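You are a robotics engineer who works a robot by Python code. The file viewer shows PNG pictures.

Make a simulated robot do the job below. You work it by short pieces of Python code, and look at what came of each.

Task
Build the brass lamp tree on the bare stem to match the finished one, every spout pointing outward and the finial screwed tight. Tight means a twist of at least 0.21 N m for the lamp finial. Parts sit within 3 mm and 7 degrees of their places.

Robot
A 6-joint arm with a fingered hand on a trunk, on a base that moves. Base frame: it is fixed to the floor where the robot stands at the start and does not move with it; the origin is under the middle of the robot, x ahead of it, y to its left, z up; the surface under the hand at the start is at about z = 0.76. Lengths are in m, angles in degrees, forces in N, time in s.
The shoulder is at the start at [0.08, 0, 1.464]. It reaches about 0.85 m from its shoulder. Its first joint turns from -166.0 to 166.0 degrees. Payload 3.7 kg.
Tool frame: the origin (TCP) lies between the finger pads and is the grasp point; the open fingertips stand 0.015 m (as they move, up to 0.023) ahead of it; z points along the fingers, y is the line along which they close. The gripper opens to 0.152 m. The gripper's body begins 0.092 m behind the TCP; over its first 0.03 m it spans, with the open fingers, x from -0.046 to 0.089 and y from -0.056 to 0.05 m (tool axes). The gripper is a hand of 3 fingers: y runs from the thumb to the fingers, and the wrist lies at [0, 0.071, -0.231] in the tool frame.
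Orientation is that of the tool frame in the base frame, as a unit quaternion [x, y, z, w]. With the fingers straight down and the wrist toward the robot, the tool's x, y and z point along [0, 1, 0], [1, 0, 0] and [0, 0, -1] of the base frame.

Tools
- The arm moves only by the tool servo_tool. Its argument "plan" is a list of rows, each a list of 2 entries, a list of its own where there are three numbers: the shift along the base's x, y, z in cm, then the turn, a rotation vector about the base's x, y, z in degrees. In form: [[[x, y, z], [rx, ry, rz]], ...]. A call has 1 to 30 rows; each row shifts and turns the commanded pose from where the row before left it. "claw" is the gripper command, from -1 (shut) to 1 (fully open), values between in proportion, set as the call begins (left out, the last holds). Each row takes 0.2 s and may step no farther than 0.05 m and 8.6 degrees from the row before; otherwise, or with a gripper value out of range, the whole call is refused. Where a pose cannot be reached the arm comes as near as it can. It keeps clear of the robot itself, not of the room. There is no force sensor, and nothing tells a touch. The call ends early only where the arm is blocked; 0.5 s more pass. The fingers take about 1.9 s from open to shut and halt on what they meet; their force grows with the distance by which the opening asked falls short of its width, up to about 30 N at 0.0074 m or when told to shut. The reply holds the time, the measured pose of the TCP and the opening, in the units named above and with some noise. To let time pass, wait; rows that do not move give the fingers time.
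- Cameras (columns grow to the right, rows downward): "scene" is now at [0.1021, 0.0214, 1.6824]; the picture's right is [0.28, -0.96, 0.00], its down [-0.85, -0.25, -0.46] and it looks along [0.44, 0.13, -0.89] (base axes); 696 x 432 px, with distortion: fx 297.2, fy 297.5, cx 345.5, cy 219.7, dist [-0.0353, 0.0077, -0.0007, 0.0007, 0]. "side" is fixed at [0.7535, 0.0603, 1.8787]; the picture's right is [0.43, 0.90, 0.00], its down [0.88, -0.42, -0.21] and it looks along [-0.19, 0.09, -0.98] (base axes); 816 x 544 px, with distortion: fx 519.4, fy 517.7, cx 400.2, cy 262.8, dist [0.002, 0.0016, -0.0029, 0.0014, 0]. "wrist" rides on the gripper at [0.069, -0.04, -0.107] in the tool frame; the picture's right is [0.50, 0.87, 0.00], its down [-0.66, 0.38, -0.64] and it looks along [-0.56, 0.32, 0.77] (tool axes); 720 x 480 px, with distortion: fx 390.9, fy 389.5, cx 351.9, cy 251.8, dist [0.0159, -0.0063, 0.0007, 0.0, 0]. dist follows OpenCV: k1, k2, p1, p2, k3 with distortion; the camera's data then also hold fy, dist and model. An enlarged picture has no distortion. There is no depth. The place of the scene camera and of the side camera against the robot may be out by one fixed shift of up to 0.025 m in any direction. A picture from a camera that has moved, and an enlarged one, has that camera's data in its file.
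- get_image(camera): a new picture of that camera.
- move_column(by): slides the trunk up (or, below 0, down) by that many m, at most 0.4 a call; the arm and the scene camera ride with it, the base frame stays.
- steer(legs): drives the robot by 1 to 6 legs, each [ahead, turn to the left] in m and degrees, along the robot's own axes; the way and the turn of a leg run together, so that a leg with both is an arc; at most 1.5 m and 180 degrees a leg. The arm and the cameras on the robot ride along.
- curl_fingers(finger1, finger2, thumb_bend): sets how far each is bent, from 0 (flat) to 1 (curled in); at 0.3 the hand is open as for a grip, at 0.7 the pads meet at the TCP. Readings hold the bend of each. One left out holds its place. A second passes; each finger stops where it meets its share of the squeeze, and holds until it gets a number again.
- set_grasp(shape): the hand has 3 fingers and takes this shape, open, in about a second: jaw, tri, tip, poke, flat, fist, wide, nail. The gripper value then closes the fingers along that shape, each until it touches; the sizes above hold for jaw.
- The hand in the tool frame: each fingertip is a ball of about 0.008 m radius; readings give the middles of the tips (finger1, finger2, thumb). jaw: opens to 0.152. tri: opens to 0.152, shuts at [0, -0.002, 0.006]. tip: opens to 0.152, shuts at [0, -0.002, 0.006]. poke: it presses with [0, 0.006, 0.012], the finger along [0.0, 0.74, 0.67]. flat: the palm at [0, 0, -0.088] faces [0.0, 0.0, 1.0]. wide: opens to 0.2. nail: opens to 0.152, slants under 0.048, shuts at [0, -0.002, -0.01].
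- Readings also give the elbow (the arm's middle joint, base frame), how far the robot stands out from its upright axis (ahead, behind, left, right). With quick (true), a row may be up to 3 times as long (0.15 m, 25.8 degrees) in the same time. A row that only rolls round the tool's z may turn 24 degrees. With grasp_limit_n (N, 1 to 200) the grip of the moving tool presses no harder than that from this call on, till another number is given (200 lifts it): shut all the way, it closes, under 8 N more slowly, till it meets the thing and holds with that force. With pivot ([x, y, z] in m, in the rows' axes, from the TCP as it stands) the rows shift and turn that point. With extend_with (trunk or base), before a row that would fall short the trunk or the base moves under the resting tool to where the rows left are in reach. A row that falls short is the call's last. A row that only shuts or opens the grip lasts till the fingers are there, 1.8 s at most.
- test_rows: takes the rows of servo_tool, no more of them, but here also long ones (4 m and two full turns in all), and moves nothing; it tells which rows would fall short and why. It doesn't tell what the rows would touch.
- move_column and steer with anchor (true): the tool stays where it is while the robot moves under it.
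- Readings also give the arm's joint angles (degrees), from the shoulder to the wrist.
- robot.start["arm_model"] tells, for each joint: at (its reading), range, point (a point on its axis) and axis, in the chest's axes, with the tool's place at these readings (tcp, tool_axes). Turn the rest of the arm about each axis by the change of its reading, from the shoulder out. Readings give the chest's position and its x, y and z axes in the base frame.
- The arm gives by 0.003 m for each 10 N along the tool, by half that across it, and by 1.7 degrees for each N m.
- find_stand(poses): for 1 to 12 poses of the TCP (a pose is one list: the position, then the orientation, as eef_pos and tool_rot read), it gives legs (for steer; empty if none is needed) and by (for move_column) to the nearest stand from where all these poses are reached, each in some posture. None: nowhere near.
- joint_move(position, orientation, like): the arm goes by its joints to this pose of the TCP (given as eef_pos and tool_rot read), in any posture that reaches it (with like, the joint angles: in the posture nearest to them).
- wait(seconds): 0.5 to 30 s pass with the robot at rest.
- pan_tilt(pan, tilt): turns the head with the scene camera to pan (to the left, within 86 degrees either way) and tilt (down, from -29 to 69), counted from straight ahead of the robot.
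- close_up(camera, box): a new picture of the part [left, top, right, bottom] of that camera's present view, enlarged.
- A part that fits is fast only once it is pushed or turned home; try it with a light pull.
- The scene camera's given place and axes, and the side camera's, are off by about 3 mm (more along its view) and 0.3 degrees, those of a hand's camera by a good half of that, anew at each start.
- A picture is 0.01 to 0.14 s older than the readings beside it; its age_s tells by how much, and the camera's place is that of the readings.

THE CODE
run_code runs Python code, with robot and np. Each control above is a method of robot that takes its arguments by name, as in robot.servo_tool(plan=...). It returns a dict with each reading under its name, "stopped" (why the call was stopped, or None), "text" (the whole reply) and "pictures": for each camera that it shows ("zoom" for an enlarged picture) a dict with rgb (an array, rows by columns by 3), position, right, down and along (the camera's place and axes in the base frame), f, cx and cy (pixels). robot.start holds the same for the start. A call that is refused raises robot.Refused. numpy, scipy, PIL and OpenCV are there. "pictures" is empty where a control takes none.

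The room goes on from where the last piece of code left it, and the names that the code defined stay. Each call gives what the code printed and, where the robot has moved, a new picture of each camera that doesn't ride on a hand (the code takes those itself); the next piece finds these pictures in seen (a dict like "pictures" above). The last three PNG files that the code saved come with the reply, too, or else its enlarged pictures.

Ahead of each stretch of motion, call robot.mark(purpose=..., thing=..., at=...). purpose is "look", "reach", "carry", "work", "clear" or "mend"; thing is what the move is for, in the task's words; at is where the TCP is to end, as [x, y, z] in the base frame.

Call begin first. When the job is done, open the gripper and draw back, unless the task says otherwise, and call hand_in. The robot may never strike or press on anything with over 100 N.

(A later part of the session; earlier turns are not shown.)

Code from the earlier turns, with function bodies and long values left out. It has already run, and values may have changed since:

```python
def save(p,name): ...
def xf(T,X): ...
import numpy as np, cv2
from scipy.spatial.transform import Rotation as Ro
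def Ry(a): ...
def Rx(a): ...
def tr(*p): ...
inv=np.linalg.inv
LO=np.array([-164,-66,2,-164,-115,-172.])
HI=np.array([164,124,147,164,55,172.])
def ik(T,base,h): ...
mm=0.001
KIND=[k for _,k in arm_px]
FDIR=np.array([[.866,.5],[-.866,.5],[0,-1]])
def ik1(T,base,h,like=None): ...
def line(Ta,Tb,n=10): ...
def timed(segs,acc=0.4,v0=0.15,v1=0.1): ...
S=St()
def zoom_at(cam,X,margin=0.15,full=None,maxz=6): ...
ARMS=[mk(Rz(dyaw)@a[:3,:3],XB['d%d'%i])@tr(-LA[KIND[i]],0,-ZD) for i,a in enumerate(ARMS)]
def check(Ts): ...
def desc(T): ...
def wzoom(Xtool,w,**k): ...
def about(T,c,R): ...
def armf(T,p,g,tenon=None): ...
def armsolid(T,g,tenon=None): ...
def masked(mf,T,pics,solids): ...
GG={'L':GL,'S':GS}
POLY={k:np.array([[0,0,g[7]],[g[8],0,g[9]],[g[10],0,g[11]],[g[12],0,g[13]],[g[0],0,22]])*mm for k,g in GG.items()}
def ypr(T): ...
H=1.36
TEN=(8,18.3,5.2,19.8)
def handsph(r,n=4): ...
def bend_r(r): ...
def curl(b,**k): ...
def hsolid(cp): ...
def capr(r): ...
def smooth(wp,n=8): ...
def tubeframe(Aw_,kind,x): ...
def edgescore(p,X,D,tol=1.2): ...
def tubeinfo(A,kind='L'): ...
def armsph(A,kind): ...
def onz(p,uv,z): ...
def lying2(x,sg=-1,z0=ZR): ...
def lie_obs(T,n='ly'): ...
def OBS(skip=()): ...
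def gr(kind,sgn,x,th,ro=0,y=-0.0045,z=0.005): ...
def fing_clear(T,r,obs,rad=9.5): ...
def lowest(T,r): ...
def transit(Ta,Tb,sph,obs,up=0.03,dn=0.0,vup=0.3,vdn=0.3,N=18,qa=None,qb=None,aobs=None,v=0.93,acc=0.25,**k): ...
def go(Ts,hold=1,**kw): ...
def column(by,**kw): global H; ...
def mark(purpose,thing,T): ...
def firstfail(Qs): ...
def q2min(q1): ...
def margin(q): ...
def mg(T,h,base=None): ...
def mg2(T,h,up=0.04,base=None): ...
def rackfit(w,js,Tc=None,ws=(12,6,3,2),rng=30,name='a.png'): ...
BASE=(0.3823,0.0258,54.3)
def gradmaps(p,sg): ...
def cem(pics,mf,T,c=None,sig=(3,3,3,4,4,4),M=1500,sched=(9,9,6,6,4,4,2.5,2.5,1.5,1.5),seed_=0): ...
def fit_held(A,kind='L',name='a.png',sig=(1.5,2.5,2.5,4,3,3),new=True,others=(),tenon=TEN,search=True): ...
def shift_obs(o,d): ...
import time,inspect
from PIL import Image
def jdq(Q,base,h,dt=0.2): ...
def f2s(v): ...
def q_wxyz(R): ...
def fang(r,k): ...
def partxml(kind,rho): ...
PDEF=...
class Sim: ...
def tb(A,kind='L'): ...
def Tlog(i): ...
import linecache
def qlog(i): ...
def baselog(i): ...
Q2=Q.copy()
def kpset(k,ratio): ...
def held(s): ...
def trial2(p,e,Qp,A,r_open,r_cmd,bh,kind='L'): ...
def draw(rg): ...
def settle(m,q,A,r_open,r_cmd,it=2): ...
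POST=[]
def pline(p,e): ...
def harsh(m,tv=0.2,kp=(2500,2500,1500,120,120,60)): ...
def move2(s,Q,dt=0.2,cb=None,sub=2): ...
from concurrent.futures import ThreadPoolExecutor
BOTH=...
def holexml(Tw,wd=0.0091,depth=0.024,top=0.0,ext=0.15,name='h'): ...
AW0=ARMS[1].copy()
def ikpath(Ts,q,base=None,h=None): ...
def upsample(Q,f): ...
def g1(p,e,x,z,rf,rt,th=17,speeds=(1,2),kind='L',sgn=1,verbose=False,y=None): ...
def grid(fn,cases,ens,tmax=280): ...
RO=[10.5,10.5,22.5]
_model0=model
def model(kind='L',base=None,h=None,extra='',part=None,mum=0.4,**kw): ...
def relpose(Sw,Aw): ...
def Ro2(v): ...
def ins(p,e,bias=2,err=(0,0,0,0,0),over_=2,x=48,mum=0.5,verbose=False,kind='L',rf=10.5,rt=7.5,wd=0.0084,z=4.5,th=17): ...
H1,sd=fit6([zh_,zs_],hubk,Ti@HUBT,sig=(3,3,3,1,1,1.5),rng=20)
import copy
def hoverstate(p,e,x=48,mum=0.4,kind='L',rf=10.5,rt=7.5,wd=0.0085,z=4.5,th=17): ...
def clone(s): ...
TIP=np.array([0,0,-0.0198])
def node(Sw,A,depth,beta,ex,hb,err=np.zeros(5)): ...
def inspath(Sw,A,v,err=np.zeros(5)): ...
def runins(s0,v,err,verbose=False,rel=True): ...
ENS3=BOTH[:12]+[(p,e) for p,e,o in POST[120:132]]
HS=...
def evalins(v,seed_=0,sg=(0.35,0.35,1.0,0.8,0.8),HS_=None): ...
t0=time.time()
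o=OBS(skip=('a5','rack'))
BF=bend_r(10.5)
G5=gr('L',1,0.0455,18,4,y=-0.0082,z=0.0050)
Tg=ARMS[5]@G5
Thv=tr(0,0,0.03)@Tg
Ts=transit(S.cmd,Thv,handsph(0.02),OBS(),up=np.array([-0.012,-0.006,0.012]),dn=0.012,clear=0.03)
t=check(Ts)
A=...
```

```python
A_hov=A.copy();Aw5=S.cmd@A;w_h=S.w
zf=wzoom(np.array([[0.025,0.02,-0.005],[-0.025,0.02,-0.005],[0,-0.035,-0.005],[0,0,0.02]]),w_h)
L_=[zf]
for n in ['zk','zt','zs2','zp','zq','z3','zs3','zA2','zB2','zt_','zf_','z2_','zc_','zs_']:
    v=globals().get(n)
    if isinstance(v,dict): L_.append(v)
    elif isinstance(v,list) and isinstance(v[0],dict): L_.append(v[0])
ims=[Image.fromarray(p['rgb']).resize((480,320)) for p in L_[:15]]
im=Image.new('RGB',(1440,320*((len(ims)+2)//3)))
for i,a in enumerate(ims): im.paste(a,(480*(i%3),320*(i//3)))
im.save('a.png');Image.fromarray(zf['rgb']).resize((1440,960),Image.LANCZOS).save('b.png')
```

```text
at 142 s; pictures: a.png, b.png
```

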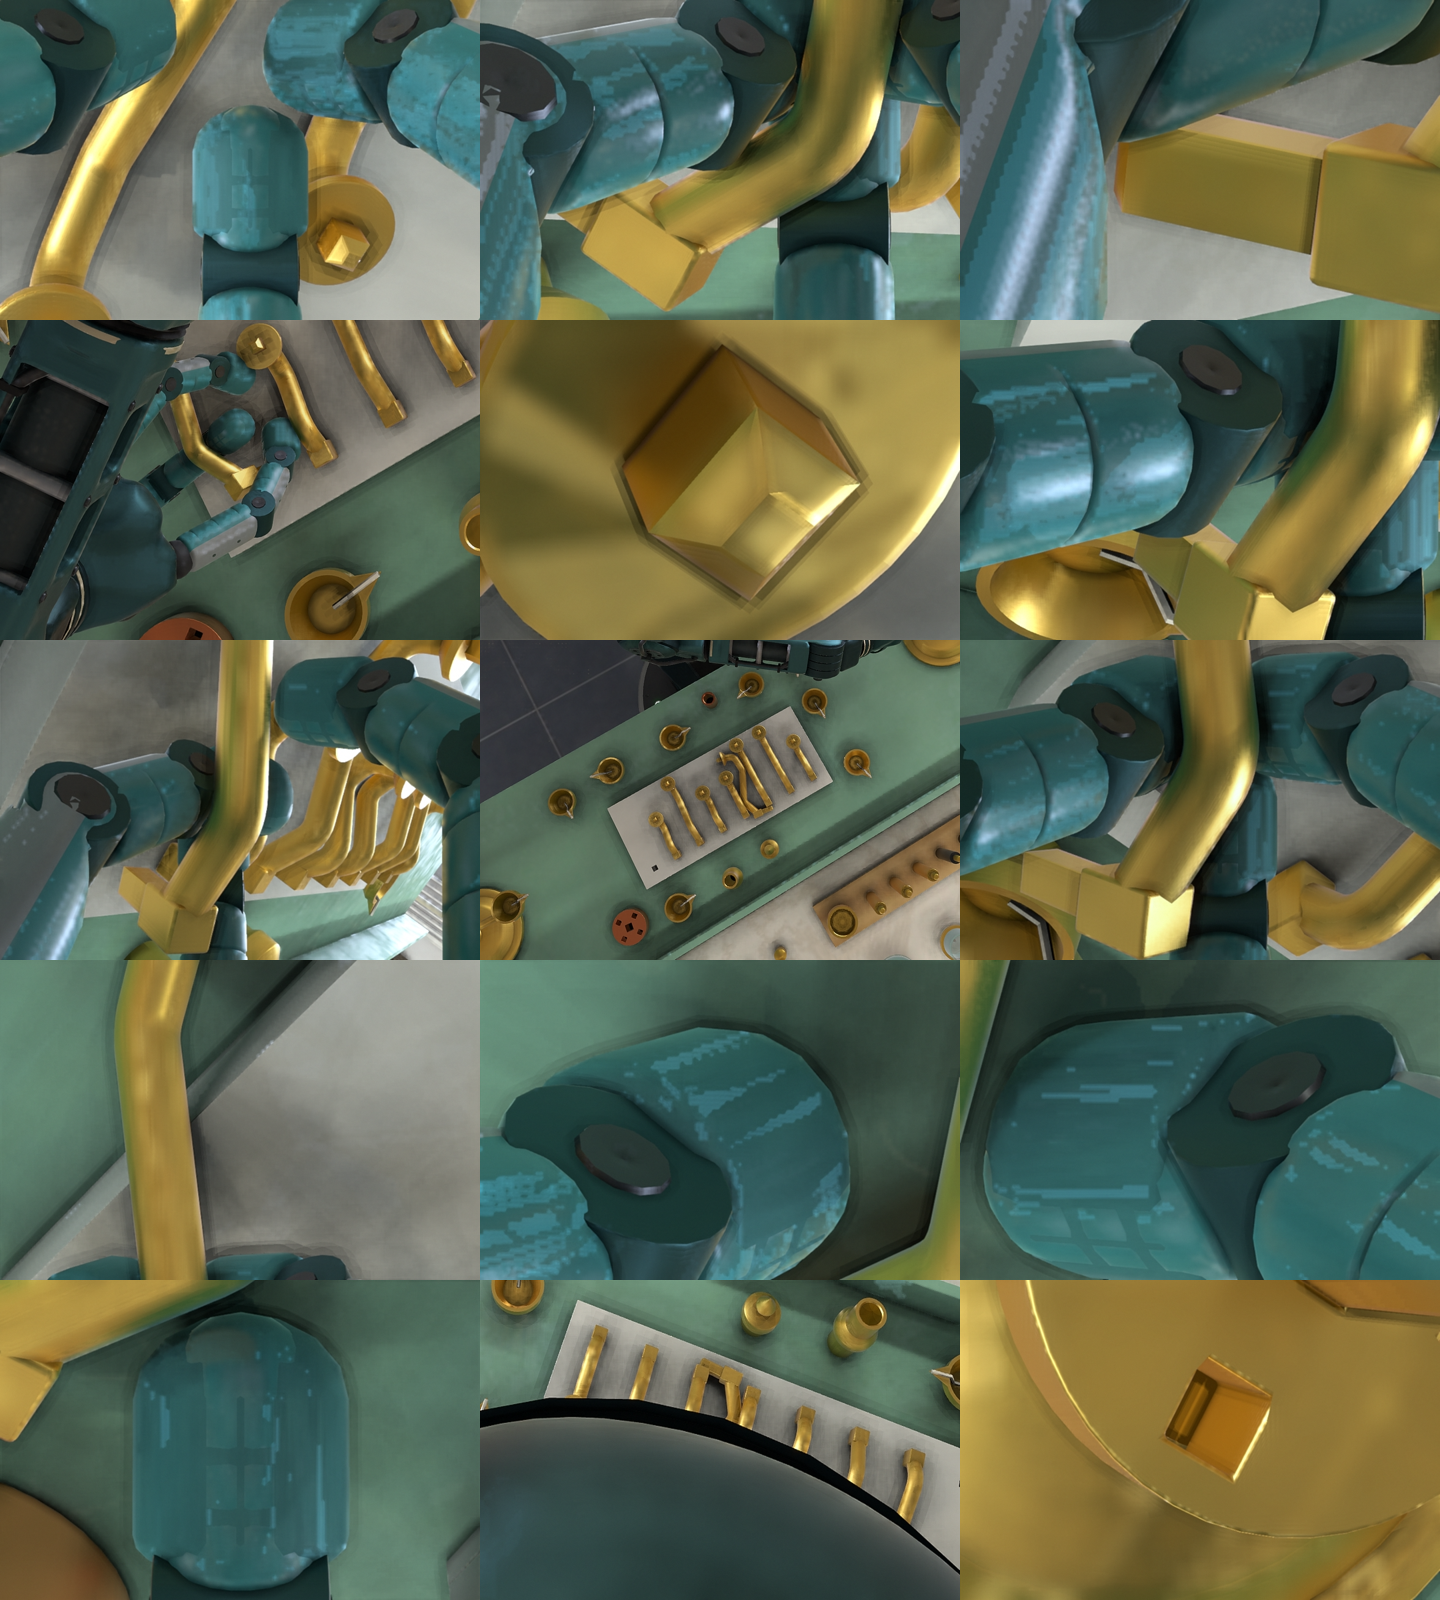

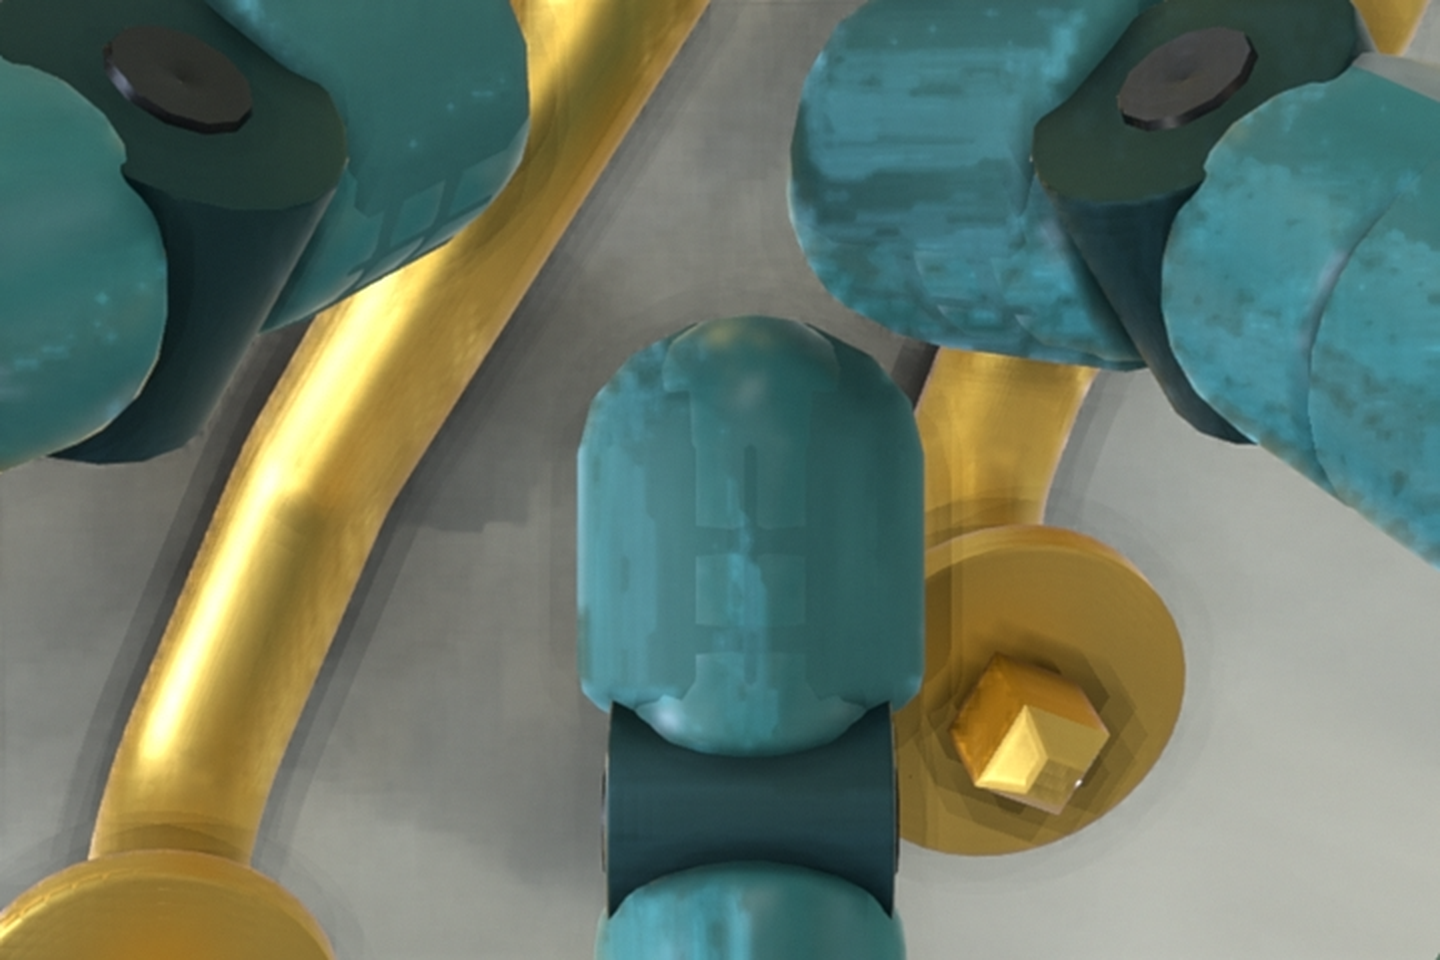

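```python
G5=gr('L',1,0.0455,18,4,y=-0.0070,z=0.0050);Aw=tr(0,0,-0.0002)@Aw5;Tg=Aw@G5;Tm=tr(0,0,0.014)@Aw@gr('L',1,0.0455,18,4,y=-0.0080,z=0.0050)
o=shift_obs(OBS(skip=('a5','rack')),np.array([0.0028,0.0008,0.002]));print(fing_clear(Tg,[12.3,12.6,23.3],o),[fing_clear(T,[12.3,12.6,23.3],o) for T in (Tm,)])
mark('reach','long arm',Tg)
go(timed([(smooth([S.cmd,Tm,Tg]),0.22)],acc=0.1,v0=0.08,v1=0.04),hold=2);print(S.tips.round(4).tolist())
A=fit_held(inv(S.cmd)@Aw,tenon=None,sig=(1.5,1.5,1.5,1,1,1.5));print(desc(S.cmd@A));A_open=A.copy()
```

```text
[(14.2, 'a6t0'), (2.6, 'a6d'), (1.7, 'a4d')] [[(19.3, 'a6t1'), (2.6, 'a6d'), (10.1, 'a4p')]]
t=143.6 stop: None pos [0.6903, -0.1374, 0.8071] q [110.8, 11.1, 64.3, 31.3, -100.2, 22.4] h 1.4599 w 0.0161 bend [0.68, 0.68, 0.62] r [12.1, 12.9, 23.5] z [7.6, 6.5, 6.4]
   meas-cmd mm [ 0.3 -0.1 -2.3] deg [-0.29  0.03 -0.09]
[[0.0103, 0.0063, 0.0076], [-0.0111, 0.0066, 0.0065], [0.0001, -0.0235, 0.0064]]
  fit ['107/115 med 0.27', '174/187 med 0.28']
tube (y,z) at x=-15,0,15: [-7.36, 5.75] [-7.43, 5.64] [-7.5, 5.52] hump x 17.5 tenon end [ 31.43 -10.85  55.54]
p [ 736.85 -126.98  785.79] yaw -175.95 tilt(x,y) [-0.37  0.11]
at 144 s; pictures: scene, side, a.png
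```

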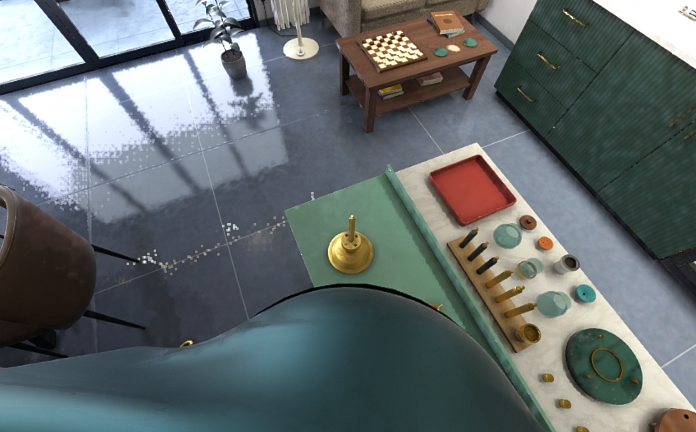

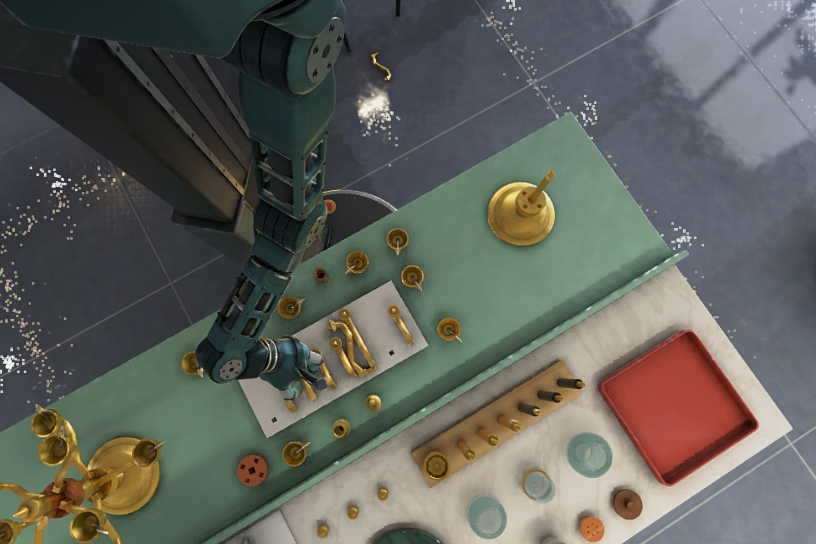

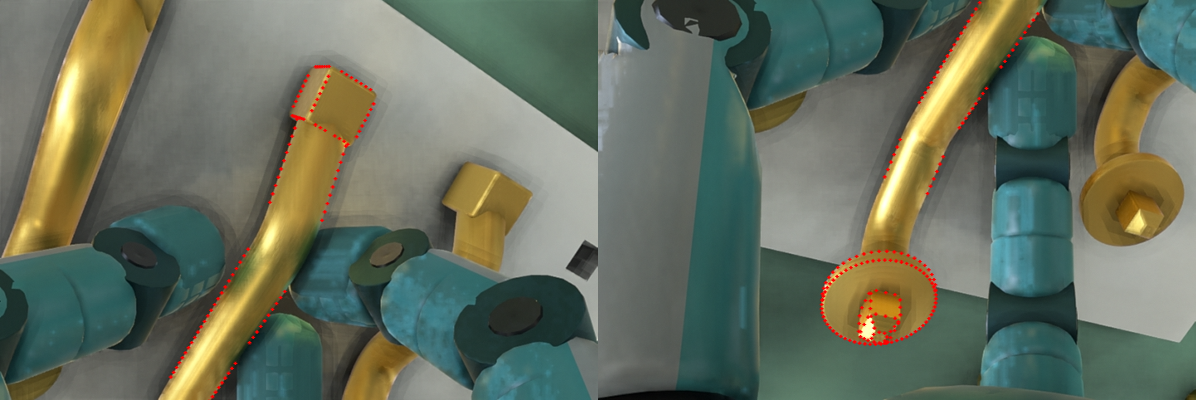

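```python
curl([BF,BF,0.70])
A=fit_held(A_open,tenon=None,sig=(1.5,2.5,2.5,3,2,3));print(desc(S.cmd@A),ypr(S.cmd@A));A_grip=A.copy()
zf=wzoom(np.array([[0.025,0.02,-0.005],[-0.025,0.02,-0.005],[0,-0.035,-0.005],[0,0,0.02]]),S.w);save(zf,'b.png')
```

```text
t=145.0 stop: None pos [0.6903, -0.137, 0.8068] q [110.8, 11.1, 64.2, 31.3, -100.2, 22.4] h 1.4599 w 0.0007 bend [0.67, 0.67, 0.73] r [14.0, 13.0, 2.7] z [7.3, 7.1, 2.6]
[[0.0119, 0.0074, 0.0073], [-0.0113, 0.0065, 0.0071], [0.0006, -0.0026, 0.0026]]
  fit ['39/86 med 0.61', '53/157 med 0.74']
tube (y,z) at x=-15,0,15: [-6.87, 6.29] [-6.81, 5.42] [-6.76, 4.54] hump x 14.4 tenon end [30.89 -9.06 53.89]
p [ 734.85 -128.47  787.26] yaw -176.55 tilt(x,y) [-3.35  0.83] [-176.6    3.3    1. ]
at 145 s; pictures: scene, side, a.png, b.png
```

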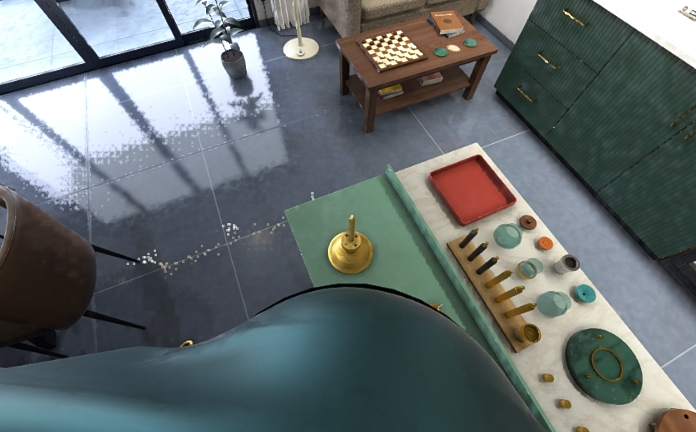

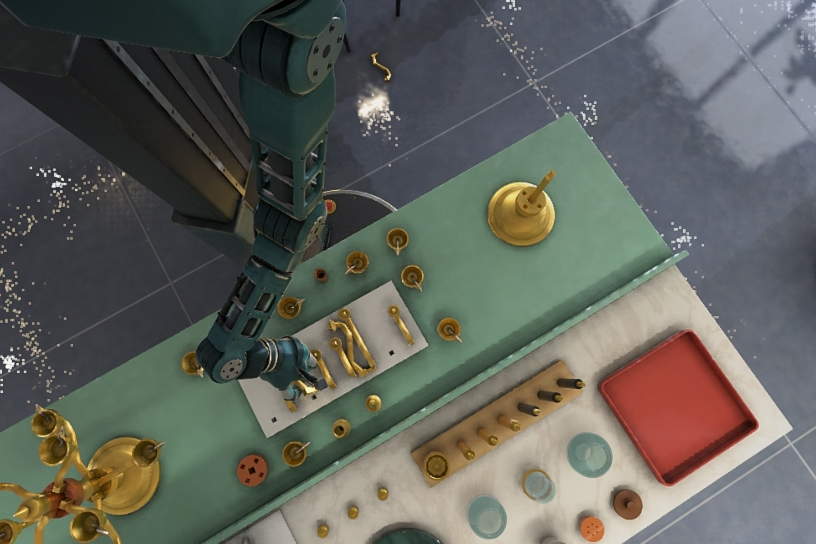

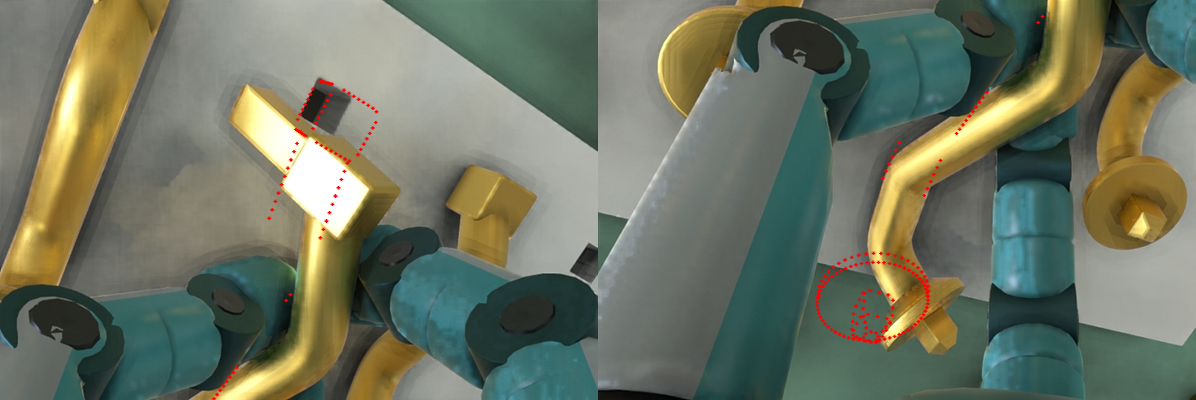

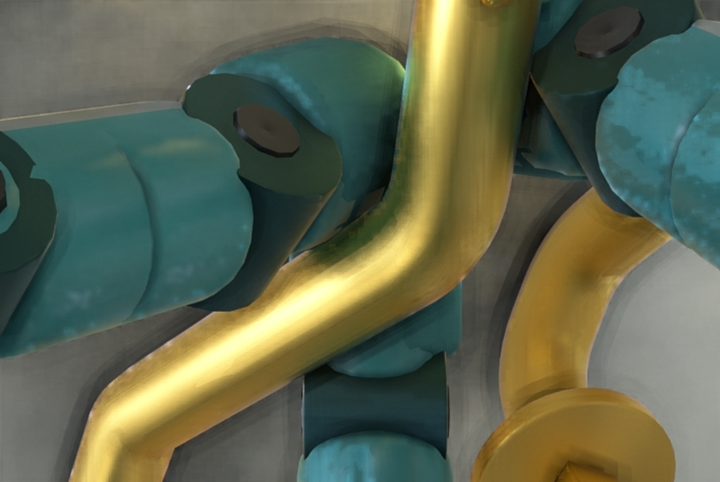

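```python
w=S.w;save(w,'b.png');zz=S.zz
g=GG['L'];hs=hsolid(capr(np.clip(S.rt*1000,6.5,84)));m0=lambda T,p:armf(T,p,g,TEN)
big=wzoom(np.array([[0.06,0.0,0.03],[-0.08,0.0,0.03],[0,-0.03,0.0],[0,0.03,0]]),w)
best_=[]
for ro in (-50,-65,-80,50,65):
  for dx in (0,-0.012):
    B=tr(dx,0.002,-0.013)@about(A_open,np.array([0,-0.0074,0.0056]),Rx(ro))
    B=cem([big]+zz,masked(m0,B,[big]+zz,[armsolid(B,g,TEN)]),B,c=xf(B,[0.04,0,0.018])[0],sig=(6,5,6,10,8,8),sched=(16,16,12,12,9,9,6,6,4,4,2.5,2.5))
    mf=masked(m0,B,[big]+zz,[armsolid(B,g,TEN),hs]);best_.append((sum(edgescore(p,*mf(B,p)) for p in [big]+zz),B))
best_.sort(key=lambda a:-a[0]);print([round(b[0]) for b in best_]);A=fit_held(best_[0][1],new=False,search=True);print(desc(S.cmd@A),ypr(S.cmd@A));print((xf(A,POLY['L'])*1000).round(1).tolist())
zs=zoom_at('side',xf(ARMS[5],np.array([[-0.03,-0.05,0],[0.15,0.05,0.05],[-0.03,0.05,0],[0.15,-0.05,0.05]])));save(zs,'c.png')
```

```text
[323, 314, 311, 134, 84, 69, 58, 54, 44, 33]
  fit ['119/162 med 0.48', '183/198 med 0.27']
tube (y,z) at x=-15,0,15: [-0.21, -7.8] [3.33, -11.04] [6.87, -14.27] hump x 6.7 tenon end [ 34.93 -27.5   16.88]
p [ 723.9  -122.45  816.26] yaw -175.66 tilt(x,y) [ -9.67 -40.52] [-175.7   17.9  -43.8]
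[[35.3, -6.9, -1.8], [6.7, 4.9, -12.5], [-47.5, -7.9, -0.8], [-70.7, -4.0, -4.3], [-79.5, 4.6, -12.0]]
at 145 s; pictures: b.png, a.png, c.png
```

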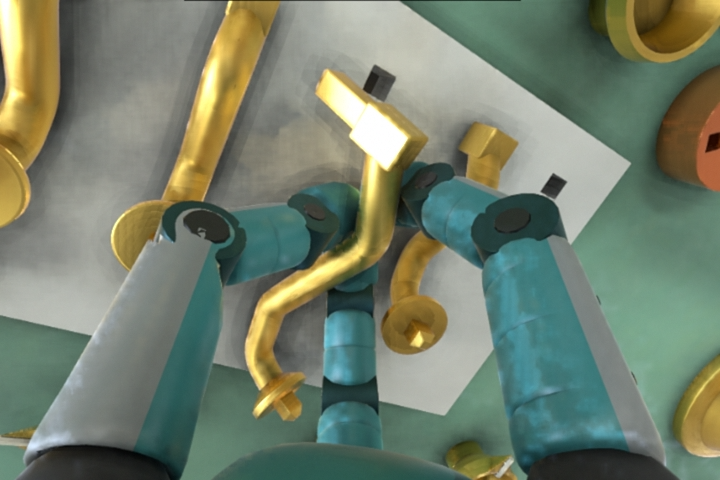

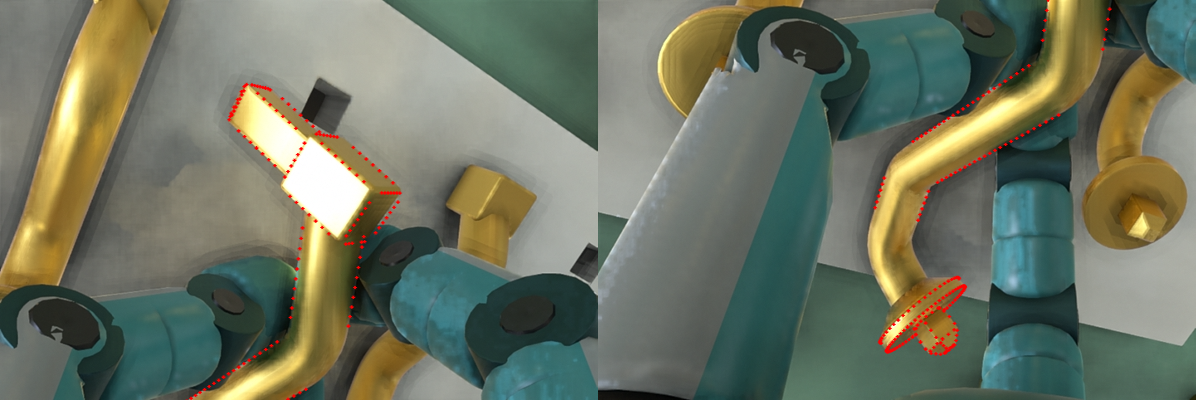

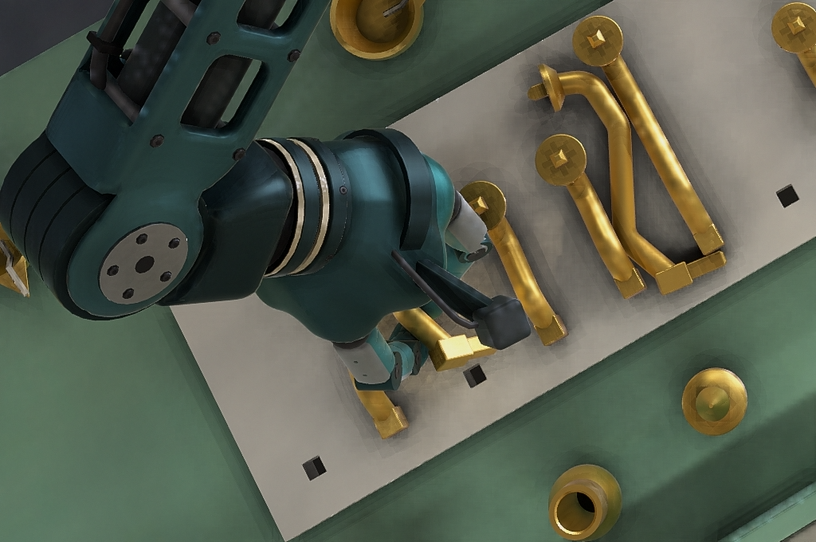

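```python
A_cr=A.copy()
_fang0=fang
_FT={}
def fang(r,k):
    if k not in _FT:
        rr=np.r_[np.arange(-40,7.5,2.5),np.arange(7.5,90,2.5)]*mm;base_=_fang0(0.0075,k)
        _FT[k]=(rr,np.array([_fang0(x,k) if x>=0.0075 else base_+np.radians([0,0,1.7,1.3])*(0.0075-x)/0.0019 for x in rr]))
    rr,tb_=_FT[k];u=np.clip((r-rr[0])/0.0025,0,len(rr)-1.001);i=int(u);return tb_[i]+(tb_[i+1]-tb_[i])*(u-i)
class Sim2(Sim):
    """fingers that advance along their path until they feel their share of the squeeze"""
    num=None;limit=30;cfg=dict(c=4,sh=(0.5,0.5,1.0),back=1.4,rate=40)
    def fn(s):
        d=s.d;F=np.zeros(3);n=d.ncon
        if n:
            g=d.contact.geom;adr=d.contact.efc_address;b=s.fing[g]
            for i in range(n):
                if adr[i]<0: continue
                a,c=b[i]
                if a>=0 and c<0: F[a]+=d.efc_force[adr[i]]
                elif c>=0 and a<0: F[c]+=d.efc_force[adr[i]]
                elif a>=0 and c>=0 and (a==2)!=(c==2): F[a]+=d.efc_force[adr[i]];F[c]+=d.efc_force[adr[i]]
        return F
    def setup(s,cfg):
        s.cfg=dict(Sim2.cfg,**cfg);m=s.m;s.fing=np.full(m.ngeom,-1)
        for k in range(3):
            b=m.body(f'd{k}').id
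            for bb in (b,m.body_parentid[b]): s.fing[m.geom_bodyid==bb]=k
        s.Ff=np.zeros(3);s.sid=[m.site(f's{k}').id for k in range(3)];s.tid=m.body('tool').id;return s
    def ctl(s,h):
        F=s.fn();s.Ff+=(F-s.Ff)*0.5;F=s.Ff;c=s.cfg;d=s.d;X=(d.site_xpos[s.sid]-d.xpos[s.tid])@d.xmat[s.tid].reshape(3,3);rm=(X[:,:2]*FDIR).sum(1)*1000
        want=np.array(c['sh'])*np.minimum(min(s.limit,30),c['c']*np.maximum(rm-s.num,0));cap=np.array(c['sh'])*min(s.limit,30);v=c['rate']*h
        for k in range(3):
            if F[k]<0.15: s.r[k]+=np.clip(s.num[k]-s.r[k],-v,v)
            elif s.r[k]>s.num[k]+0.01 and F[k]<cap[k] and F[k]<max(want[k],0.15): s.r[k]-=min(v*0.6,s.r[k]-s.num[k])
            elif F[k]<want[k]: s.r[k]-=v*0.6*min(1,(want[k]-F[k])/2)
            elif F[k]>c['back']*cap[k] or (s.r[k]<s.num[k] and (rm[k]<s.num[k]-c.get('slack',0))): s.r[k]+=v*0.3
        s.r=np.maximum(s.r,-20);s.setf(s.r)
    def step(s,t):
        if s.num is None: return Sim.step(s,t)
        n=max(1,int(round(t/0.02)))
        for i in range(n): s.ctl(t/n);Sim.step(s,t/n)
    def curl(s,num,t=1.0,limit=None):
        s.num=np.array(num,float);s.limit=limit or s.limit;s.step(t)
exec(inspect.getsource(_model0).replace("def model(kind='L',base=None,h=None,extra='',part=None,**kw):","def _model1(kind,base,h,extra,part,mum,**kw):").replace('<worldbody>','<asset><mesh name="ten" vertex="{f2s(TENV)}"/></asset><worldbody>').replace('friction="0.4 0.002 0.0001"','friction="{mum} 0.002 0.0001"').replace('contype="1" conaffinity="6"','contype="1" conaffinity="7"').replace('solref="{p["tau"]} 1" solimp="{p["d"]-0.05} {p["d"]} 0.001"','solref="{-p["ks"]} {-p["b"]}" solimp="0.9 0.95 0.001"').replace('size="0.0095" mass','size="0.0095" contype="8" conaffinity="6" mass').replace('size="0.011" mass','size="0.011"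 contype="8" conaffinity="6" mass').replace('name="palm"','name="palm" contype="8" conaffinity="6"'))
def model(kind='L',base=None,h=None,extra='',part=None,mum=0.4,**kw):
    p=dict(PDEF,**kw);px=part or partxml(kind,p['rho']).replace('<geom name="ten" type="box" pos="0 0 -0.0099" size="0.004 0.004 0.0099"','<geom name="ten" type="mesh" mesh="ten"')
    return _model1(kind,base,h,extra,px,mum,**kw)
def draw(rg):
    p=dict(mu=rg.uniform(0.6,1.3),ks=np.exp(rg.uniform(np.log(1500),np.log(12000))),b=rg.choice([100,100,167,250]),imp=rg.choice([1,10,10,30]),noslip=rg.choice([3,10]),condim=rg.choice([4,6]),tors=0.005,rho=rg.uniform(3000,8500),rad=rg.uniform(0.009,0.0105),dt=0.002,fm=rg.choice([0.028,0.05]),mum=rg.uniform(0.2,0.5))
    k=np.exp(rg.uniform(np.log(1),np.log(6)));ratio=[(1,1,1,1),(1,1,0.5,0.25),(1,1,0.3,0.1),(0.5,1,1,0.5),(1.1,1,0.44,0.24),(0.3,1,0.5,0.25)][rg.integers(6)];p['kp']=kpset(k,ratio)
    return p,dict(k=k,ratio=ratio,dz=rg.uniform(-2,1.5),tv=rg.choice([0.03,0.1,0.2]),cfg=dict(c=rg.choice([4,8]),sh=[(0.5,0.5,1),(0.67,0.67,0.67),(1,1,1)][rg.integers(3)],back=rg.choice([1.3,3]),slack=rg.choice([0,100])))
def rackcase(p,e,x,th,ro,y,z,r0,num,limit,kind='L',extra=''):
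    Tg=AW0@gr(kind,1,x*mm,th,ro,y=y*mm,z=(z+e['dz'])*mm);q=ik1(Tg,BASE,H,Q2[0]);m=model(kind,extra=holexml(AW0,top=-0.0005)+extra,**p);harsh(m,e['tv'])
    s=Sim2(m,q,r0,Aw=AW0).setup(e['cfg']);s.step(0.1);s.curl(num,1.2,limit);s.Tc=Tg;s.D=tr(0,0,-e['dz']*mm);return s
def state(s,kind='L'):
    t=s.tips();A=s.D@s.A();return np.r_[tb(A,kind)[2:4],np.degrees(np.arctan2(A[1,2],-A[2,2])),(t[:,:2]*FDIR).sum(1),t[:,2],s.fn(),s.r].round(1)
rg=np.random.default_rng(5);t0=time.time()
print('tube y z, roll | tip r | tip z | F | target');print('D4 obs: rode up, r 19.2 19.6 12.5, z 5.9 5.6 4.3\nD5 obs: -2 4.4 3.3, r 18.4 17.9 13.2, z 6.1 6.3 5.1\nD6 obs: 3 -11 44, r 14 13 2.6, z 7.3 7.1 2.6')
for i in range(12):
    p,e=draw(rg);print('mu %.2f ks %d rad %.1f k %.1f dz %.1f'%(p['mu'],p['ks'],p['rad']*1000,e['k'],e['dz']),e['ratio'],e['cfg']['c'],e['cfg']['sh'])
    print('  D4',state(rackcase(p,e,44,17.5,3,-4.3,5.0,[19.5,19.5,20.9],[18.8,18.4,11.8],15)).tolist())
    print('  D5',state(rackcase(p,e,48,17,0,-4.4,6.5,[19.1,20.5,22.1],[17.3,17.3,11.4],200)).tolist())
    print('  D6',state(rackcase(p,e,46,18,4,-7.4,5.6,[12,12,23.5],[10.5,10.5,7.5],200)).tolist())
print(time.time()-t0)
```

```text
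tube y z, roll | tip r | tip z | F | target
D4 obs: rode up, r 19.2 19.6 12.5, z 5.9 5.6 4.3
D5 obs: -2 4.4 3.3, r 18.4 17.9 13.2, z 6.1 6.3 5.1
D6 obs: 3 -11 44, r 14 13 2.6, z 7.3 7.1 2.6
mu 1.16 ks 8048 rad 9.6 k 1.1 dz 1.5 (1, 1, 0.3, 0.1) 8 (1, 1, 1)
  D4 [-2.3, 6.9, 2.4, 19.5, 19.1, 13.3, 7.1, 7.7, 8.8, 6.8, 6.6, 11.8, 17.0, 15.5, 7.1]
  D5 [-2.5, 8.7, -1.0, 18.1, 18.2, 13.2, 7.5, 8.3, 8.3, 7.5, 7.9, 14.9, 15.0, 13.5, 8.0]
  D6 [-4.7, 6.7, 6.0, 11.7, 11.7, 14.8, 7.9, 7.3, 7.4, 9.3, 10.7, 21.3, 6.9, -2.2, -5.9]
mu 1.28 ks 9700 rad 10.0 k 2.7 dz 1.1 (0.3, 1, 0.5, 0.25) 4 (0.5, 0.5, 1)
  D4 [-2.0, 5.9, 3.0, 20.0, 19.6, 14.3, 6.8, 6.8, 7.7, 4.7, 4.7, 10.0, 18.8, 18.4, 11.2]
  D5 [-2.2, 7.4, -0.9, 18.7, 18.7, 14.3, 6.9, 7.0, 7.6, 5.0, 5.1, 11.7, 17.3, 17.2, 11.3]
  D6 [-1.9, 7.1, 5.4, 13.4, 13.5, 12.8, 7.6, 7.6, 8.2, 10.1, 10.3, 22.2, 10.5, 10.5, 5.6]
mu 1.21 ks 2406 rad 10.1 k 2.2 dz -1.3 (1, 1, 1, 1) 4 (0.5, 0.5, 1)
  D4 [-3.2, 5.5, 3.6, 19.3, 18.8, 12.9, 6.5, 6.4, 7.4, 3.1, 3.1, 5.9, 18.8, 18.4, 10.2]
  D5 [-3.2, 7.0, -0.9, 17.9, 19.5, 12.9, 6.5, 6.5, 7.5, 3.4, 8.7, 6.7, 17.3, 18.6, 9.9]
  D6 [-4.7, 5.1, 8.2, 11.4, 11.5, 10.4, 6.6, 6.7, 6.3, 5.2, 4.8, 13.9, 10.5, 10.4, 3.3]
mu 0.70 ks 6410 rad 9.5 k 2.5 dz -1.2 (1, 1, 0.5, 0.25) 8 (0.5, 0.5, 1)
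  D4 [-2.6, 5.1, 6.8, 19.2, 18.8, 12.8, 6.4, 6.4, 8.5, 5.2, 3.8, 10.0, 18.8, 18.4, 8.3]
  D5 [-2.7, 6.6, 2.9, 17.9, 18.0, 12.8, 6.5, 6.7, 8.6, 6.6, 7.0, 13.6, 17.3, 17.1, 6.6]
  D6 [-2.9, 1.7, 8.7, 11.9, 11.7, 10.3, 6.9, 6.8, 5.5, 8.7, 9.0, 24.8, 10.5, 10.5, -1.6]
mu 0.66 ks 8692 rad 10.4 k 3.8 dz 0.4 (0.5, 1, 1, 0.5) 8 (0.67, 0.67, 0.67)
  D4 [-3.2, 4.1, 6.6, 19.2, 18.8, 15.2, 6.4, 6.4, 7.5, 5.5, 4.2, 10.3, 18.8, 18.4, 12.3]
  D5 [-3.0, 6.4, 4.1, 18.4, 18.2, 14.5, 6.6, 6.6, 8.4, 8.3, 7.3, 16.9, 17.3, 17.2, 9.4]
  D6 [-5.1, 4.6, 8.9, 11.6, 11.8, 15.4, 6.8, 6.8, 8.8, 9.3, 8.9, 21.5, 10.3, 10.5, 9.1]
mu 1.05 ks 1874 rad 10.2 k 2.0 dz -0.7 (1, 1, 1, 1) 4 (1, 1, 1)
  D4 [-3.5, 5.2, 4.8, 19.3, 18.8, 13.2, 6.4, 6.4, 7.6, 3.1, 2.6, 6.1, 18.8, 18.4, 10.0]
  D5 [-3.6, 6.7, 0.5, 18.0, 17.9, 13.2, 6.5, 6.7, 7.9, 3.4, 4.6, 7.3, 17.3, 16.6, 9.4]
  D6 [-5.2, 4.1, 8.7, 11.3, 11.4, 10.5, 6.5, 6.8, 6.2, 5.7, 5.1, 13.4, 10.5, 10.1, 3.0]
mu 1.26 ks 11794 rad 10.1 k 2.7 dz -0.3 (0.3, 1, 0.5, 0.25) 8 (1, 1, 1)
  D4 [-2.0, 6.5, 2.9, 19.5, 19.1, 13.5, 7.1, 7.5, 8.3, 7.5, 6.8, 13.9, 17.2, 16.2, 9.0]
  D5 [-2.2, 8.3, -0.5, 18.1, 18.3, 13.6, 7.7, 8.1, 8.4, 8.1, 9.1, 17.6, 14.8, 14.1, 8.7]
  D6 [-3.2, 6.4, 7.9, 11.9, 12.0, 13.2, 7.9, 6.8, 7.3, 13.0, 15.2, 30.6, 7.5, 1.1, 0.8]
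mu 0.60 ks 3593 rad 9.5 k 1.4 dz -1.4 (1.1, 1, 0.44, 0.24) 8 (0.67, 0.67, 0.67)
  D4 [-2.7, 5.3, 5.9, 19.3, 18.8, 12.9, 6.5, 6.5, 8.9, 3.5, 2.3, 6.9, 18.8, 18.4, 7.4]
  D5 [-2.8, 6.2, 3.4, 18.1, 17.8, 12.9, 6.7, 6.6, 8.4, 4.2, 6.1, 9.7, 17.0, 16.8, 4.8]
  D6 [-3.1, 1.1, 7.9, 11.3, 11.3, 10.5, 7.2, 7.0, 5.1, 5.1, 6.0, 17.9, 9.4, 9.8, -4.8]
mu 1.20 ks 8405 rad 9.7 k 4.7 dz -1.0 (0.5, 1, 1, 0.5) 4 (0.5, 0.5, 1)
  D4 [-2.8, 5.0, 5.7, 19.1, 18.9, 13.9, 6.4, 6.5, 7.2, 5.0, 4.9, 10.0, 18.8, 18.4, 11.8]
  D5 [-3.1, 6.3, -1.3, 17.8, 18.3, 14.1, 6.5, 6.6, 7.4, 5.9, 9.2, 12.6, 17.3, 17.3, 11.5]
  D6 [-4.2, 6.4, 7.9, 11.4, 12.1, 13.5, 6.6, 7.0, 8.7, 11.1, 11.8, 25.1, 10.5, 10.5, 7.7]
mu 0.74 ks 3052 rad 9.7 k 4.7 dz 0.8 (1, 1, 0.5, 0.25) 8 (0.67, 0.67, 0.67)
  D4 [-3.7, 5.0, 6.0, 19.0, 18.5, 13.8, 6.3, 6.3, 7.7, 6.1, 3.8, 10.7, 18.8, 18.4, 11.1]
  D5 [-3.7, 6.6, 1.9, 17.5, 17.5, 13.8, 6.3, 6.4, 8.0, 6.4, 6.1, 13.0, 17.3, 17.1, 10.5]
  D6 [-6.2, 5.4, 7.3, 11.1, 10.7, 12.2, 6.6, 6.6, 8.6, 9.6, 8.8, 20.2, 10.5, 10.1, 7.3]
mu 1.12 ks 4254 rad 9.1 k 1.4 dz -1.8 (1, 1, 1, 1) 4 (0.5, 0.5, 1)
  D4 [-2.5, 5.2, 6.6, 19.2, 18.6, 12.6, 6.4, 6.3, 7.6, 2.0, 1.4, 4.0, 18.8, 18.4, 9.7]
  D5 [-2.5, 6.8, 0.8, 18.1, 19.0, 12.7, 6.5, 6.7, 7.9, 2.5, 8.6, 5.5, 17.3, 17.3, 8.7]
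  D6 [-3.1, 2.9, 9.3, 11.5, 11.4, 10.5, 6.6, 6.6, 5.4, 3.7, 3.9, 12.9, 10.5, 10.5, 0.4]
mu 0.84 ks 3213 rad 10.4 k 3.5 dz 0.9 (1, 1, 1, 1) 4 (0.5, 0.5, 1)
  D4 [-3.6, 5.3, 3.6, 19.4, 19.1, 14.6, 6.4, 6.5, 7.7, 6.2, 5.4, 11.6, 18.8, 18.4, 11.2]
  D5 [-3.9, 6.9, -1.4, 18.2, 18.3, 14.7, 6.6, 6.7, 7.7, 6.4, 6.4, 13.3, 17.3, 17.3, 11.1]
  D6 [-5.0, 5.6, 7.8, 11.9, 12.2, 13.1, 6.8, 6.9, 7.9, 11.7, 10.7, 25.0, 10.4, 10.5, 5.2]
7.171291351318359
at 145 s; pictures: none, as the robot has not moved
```

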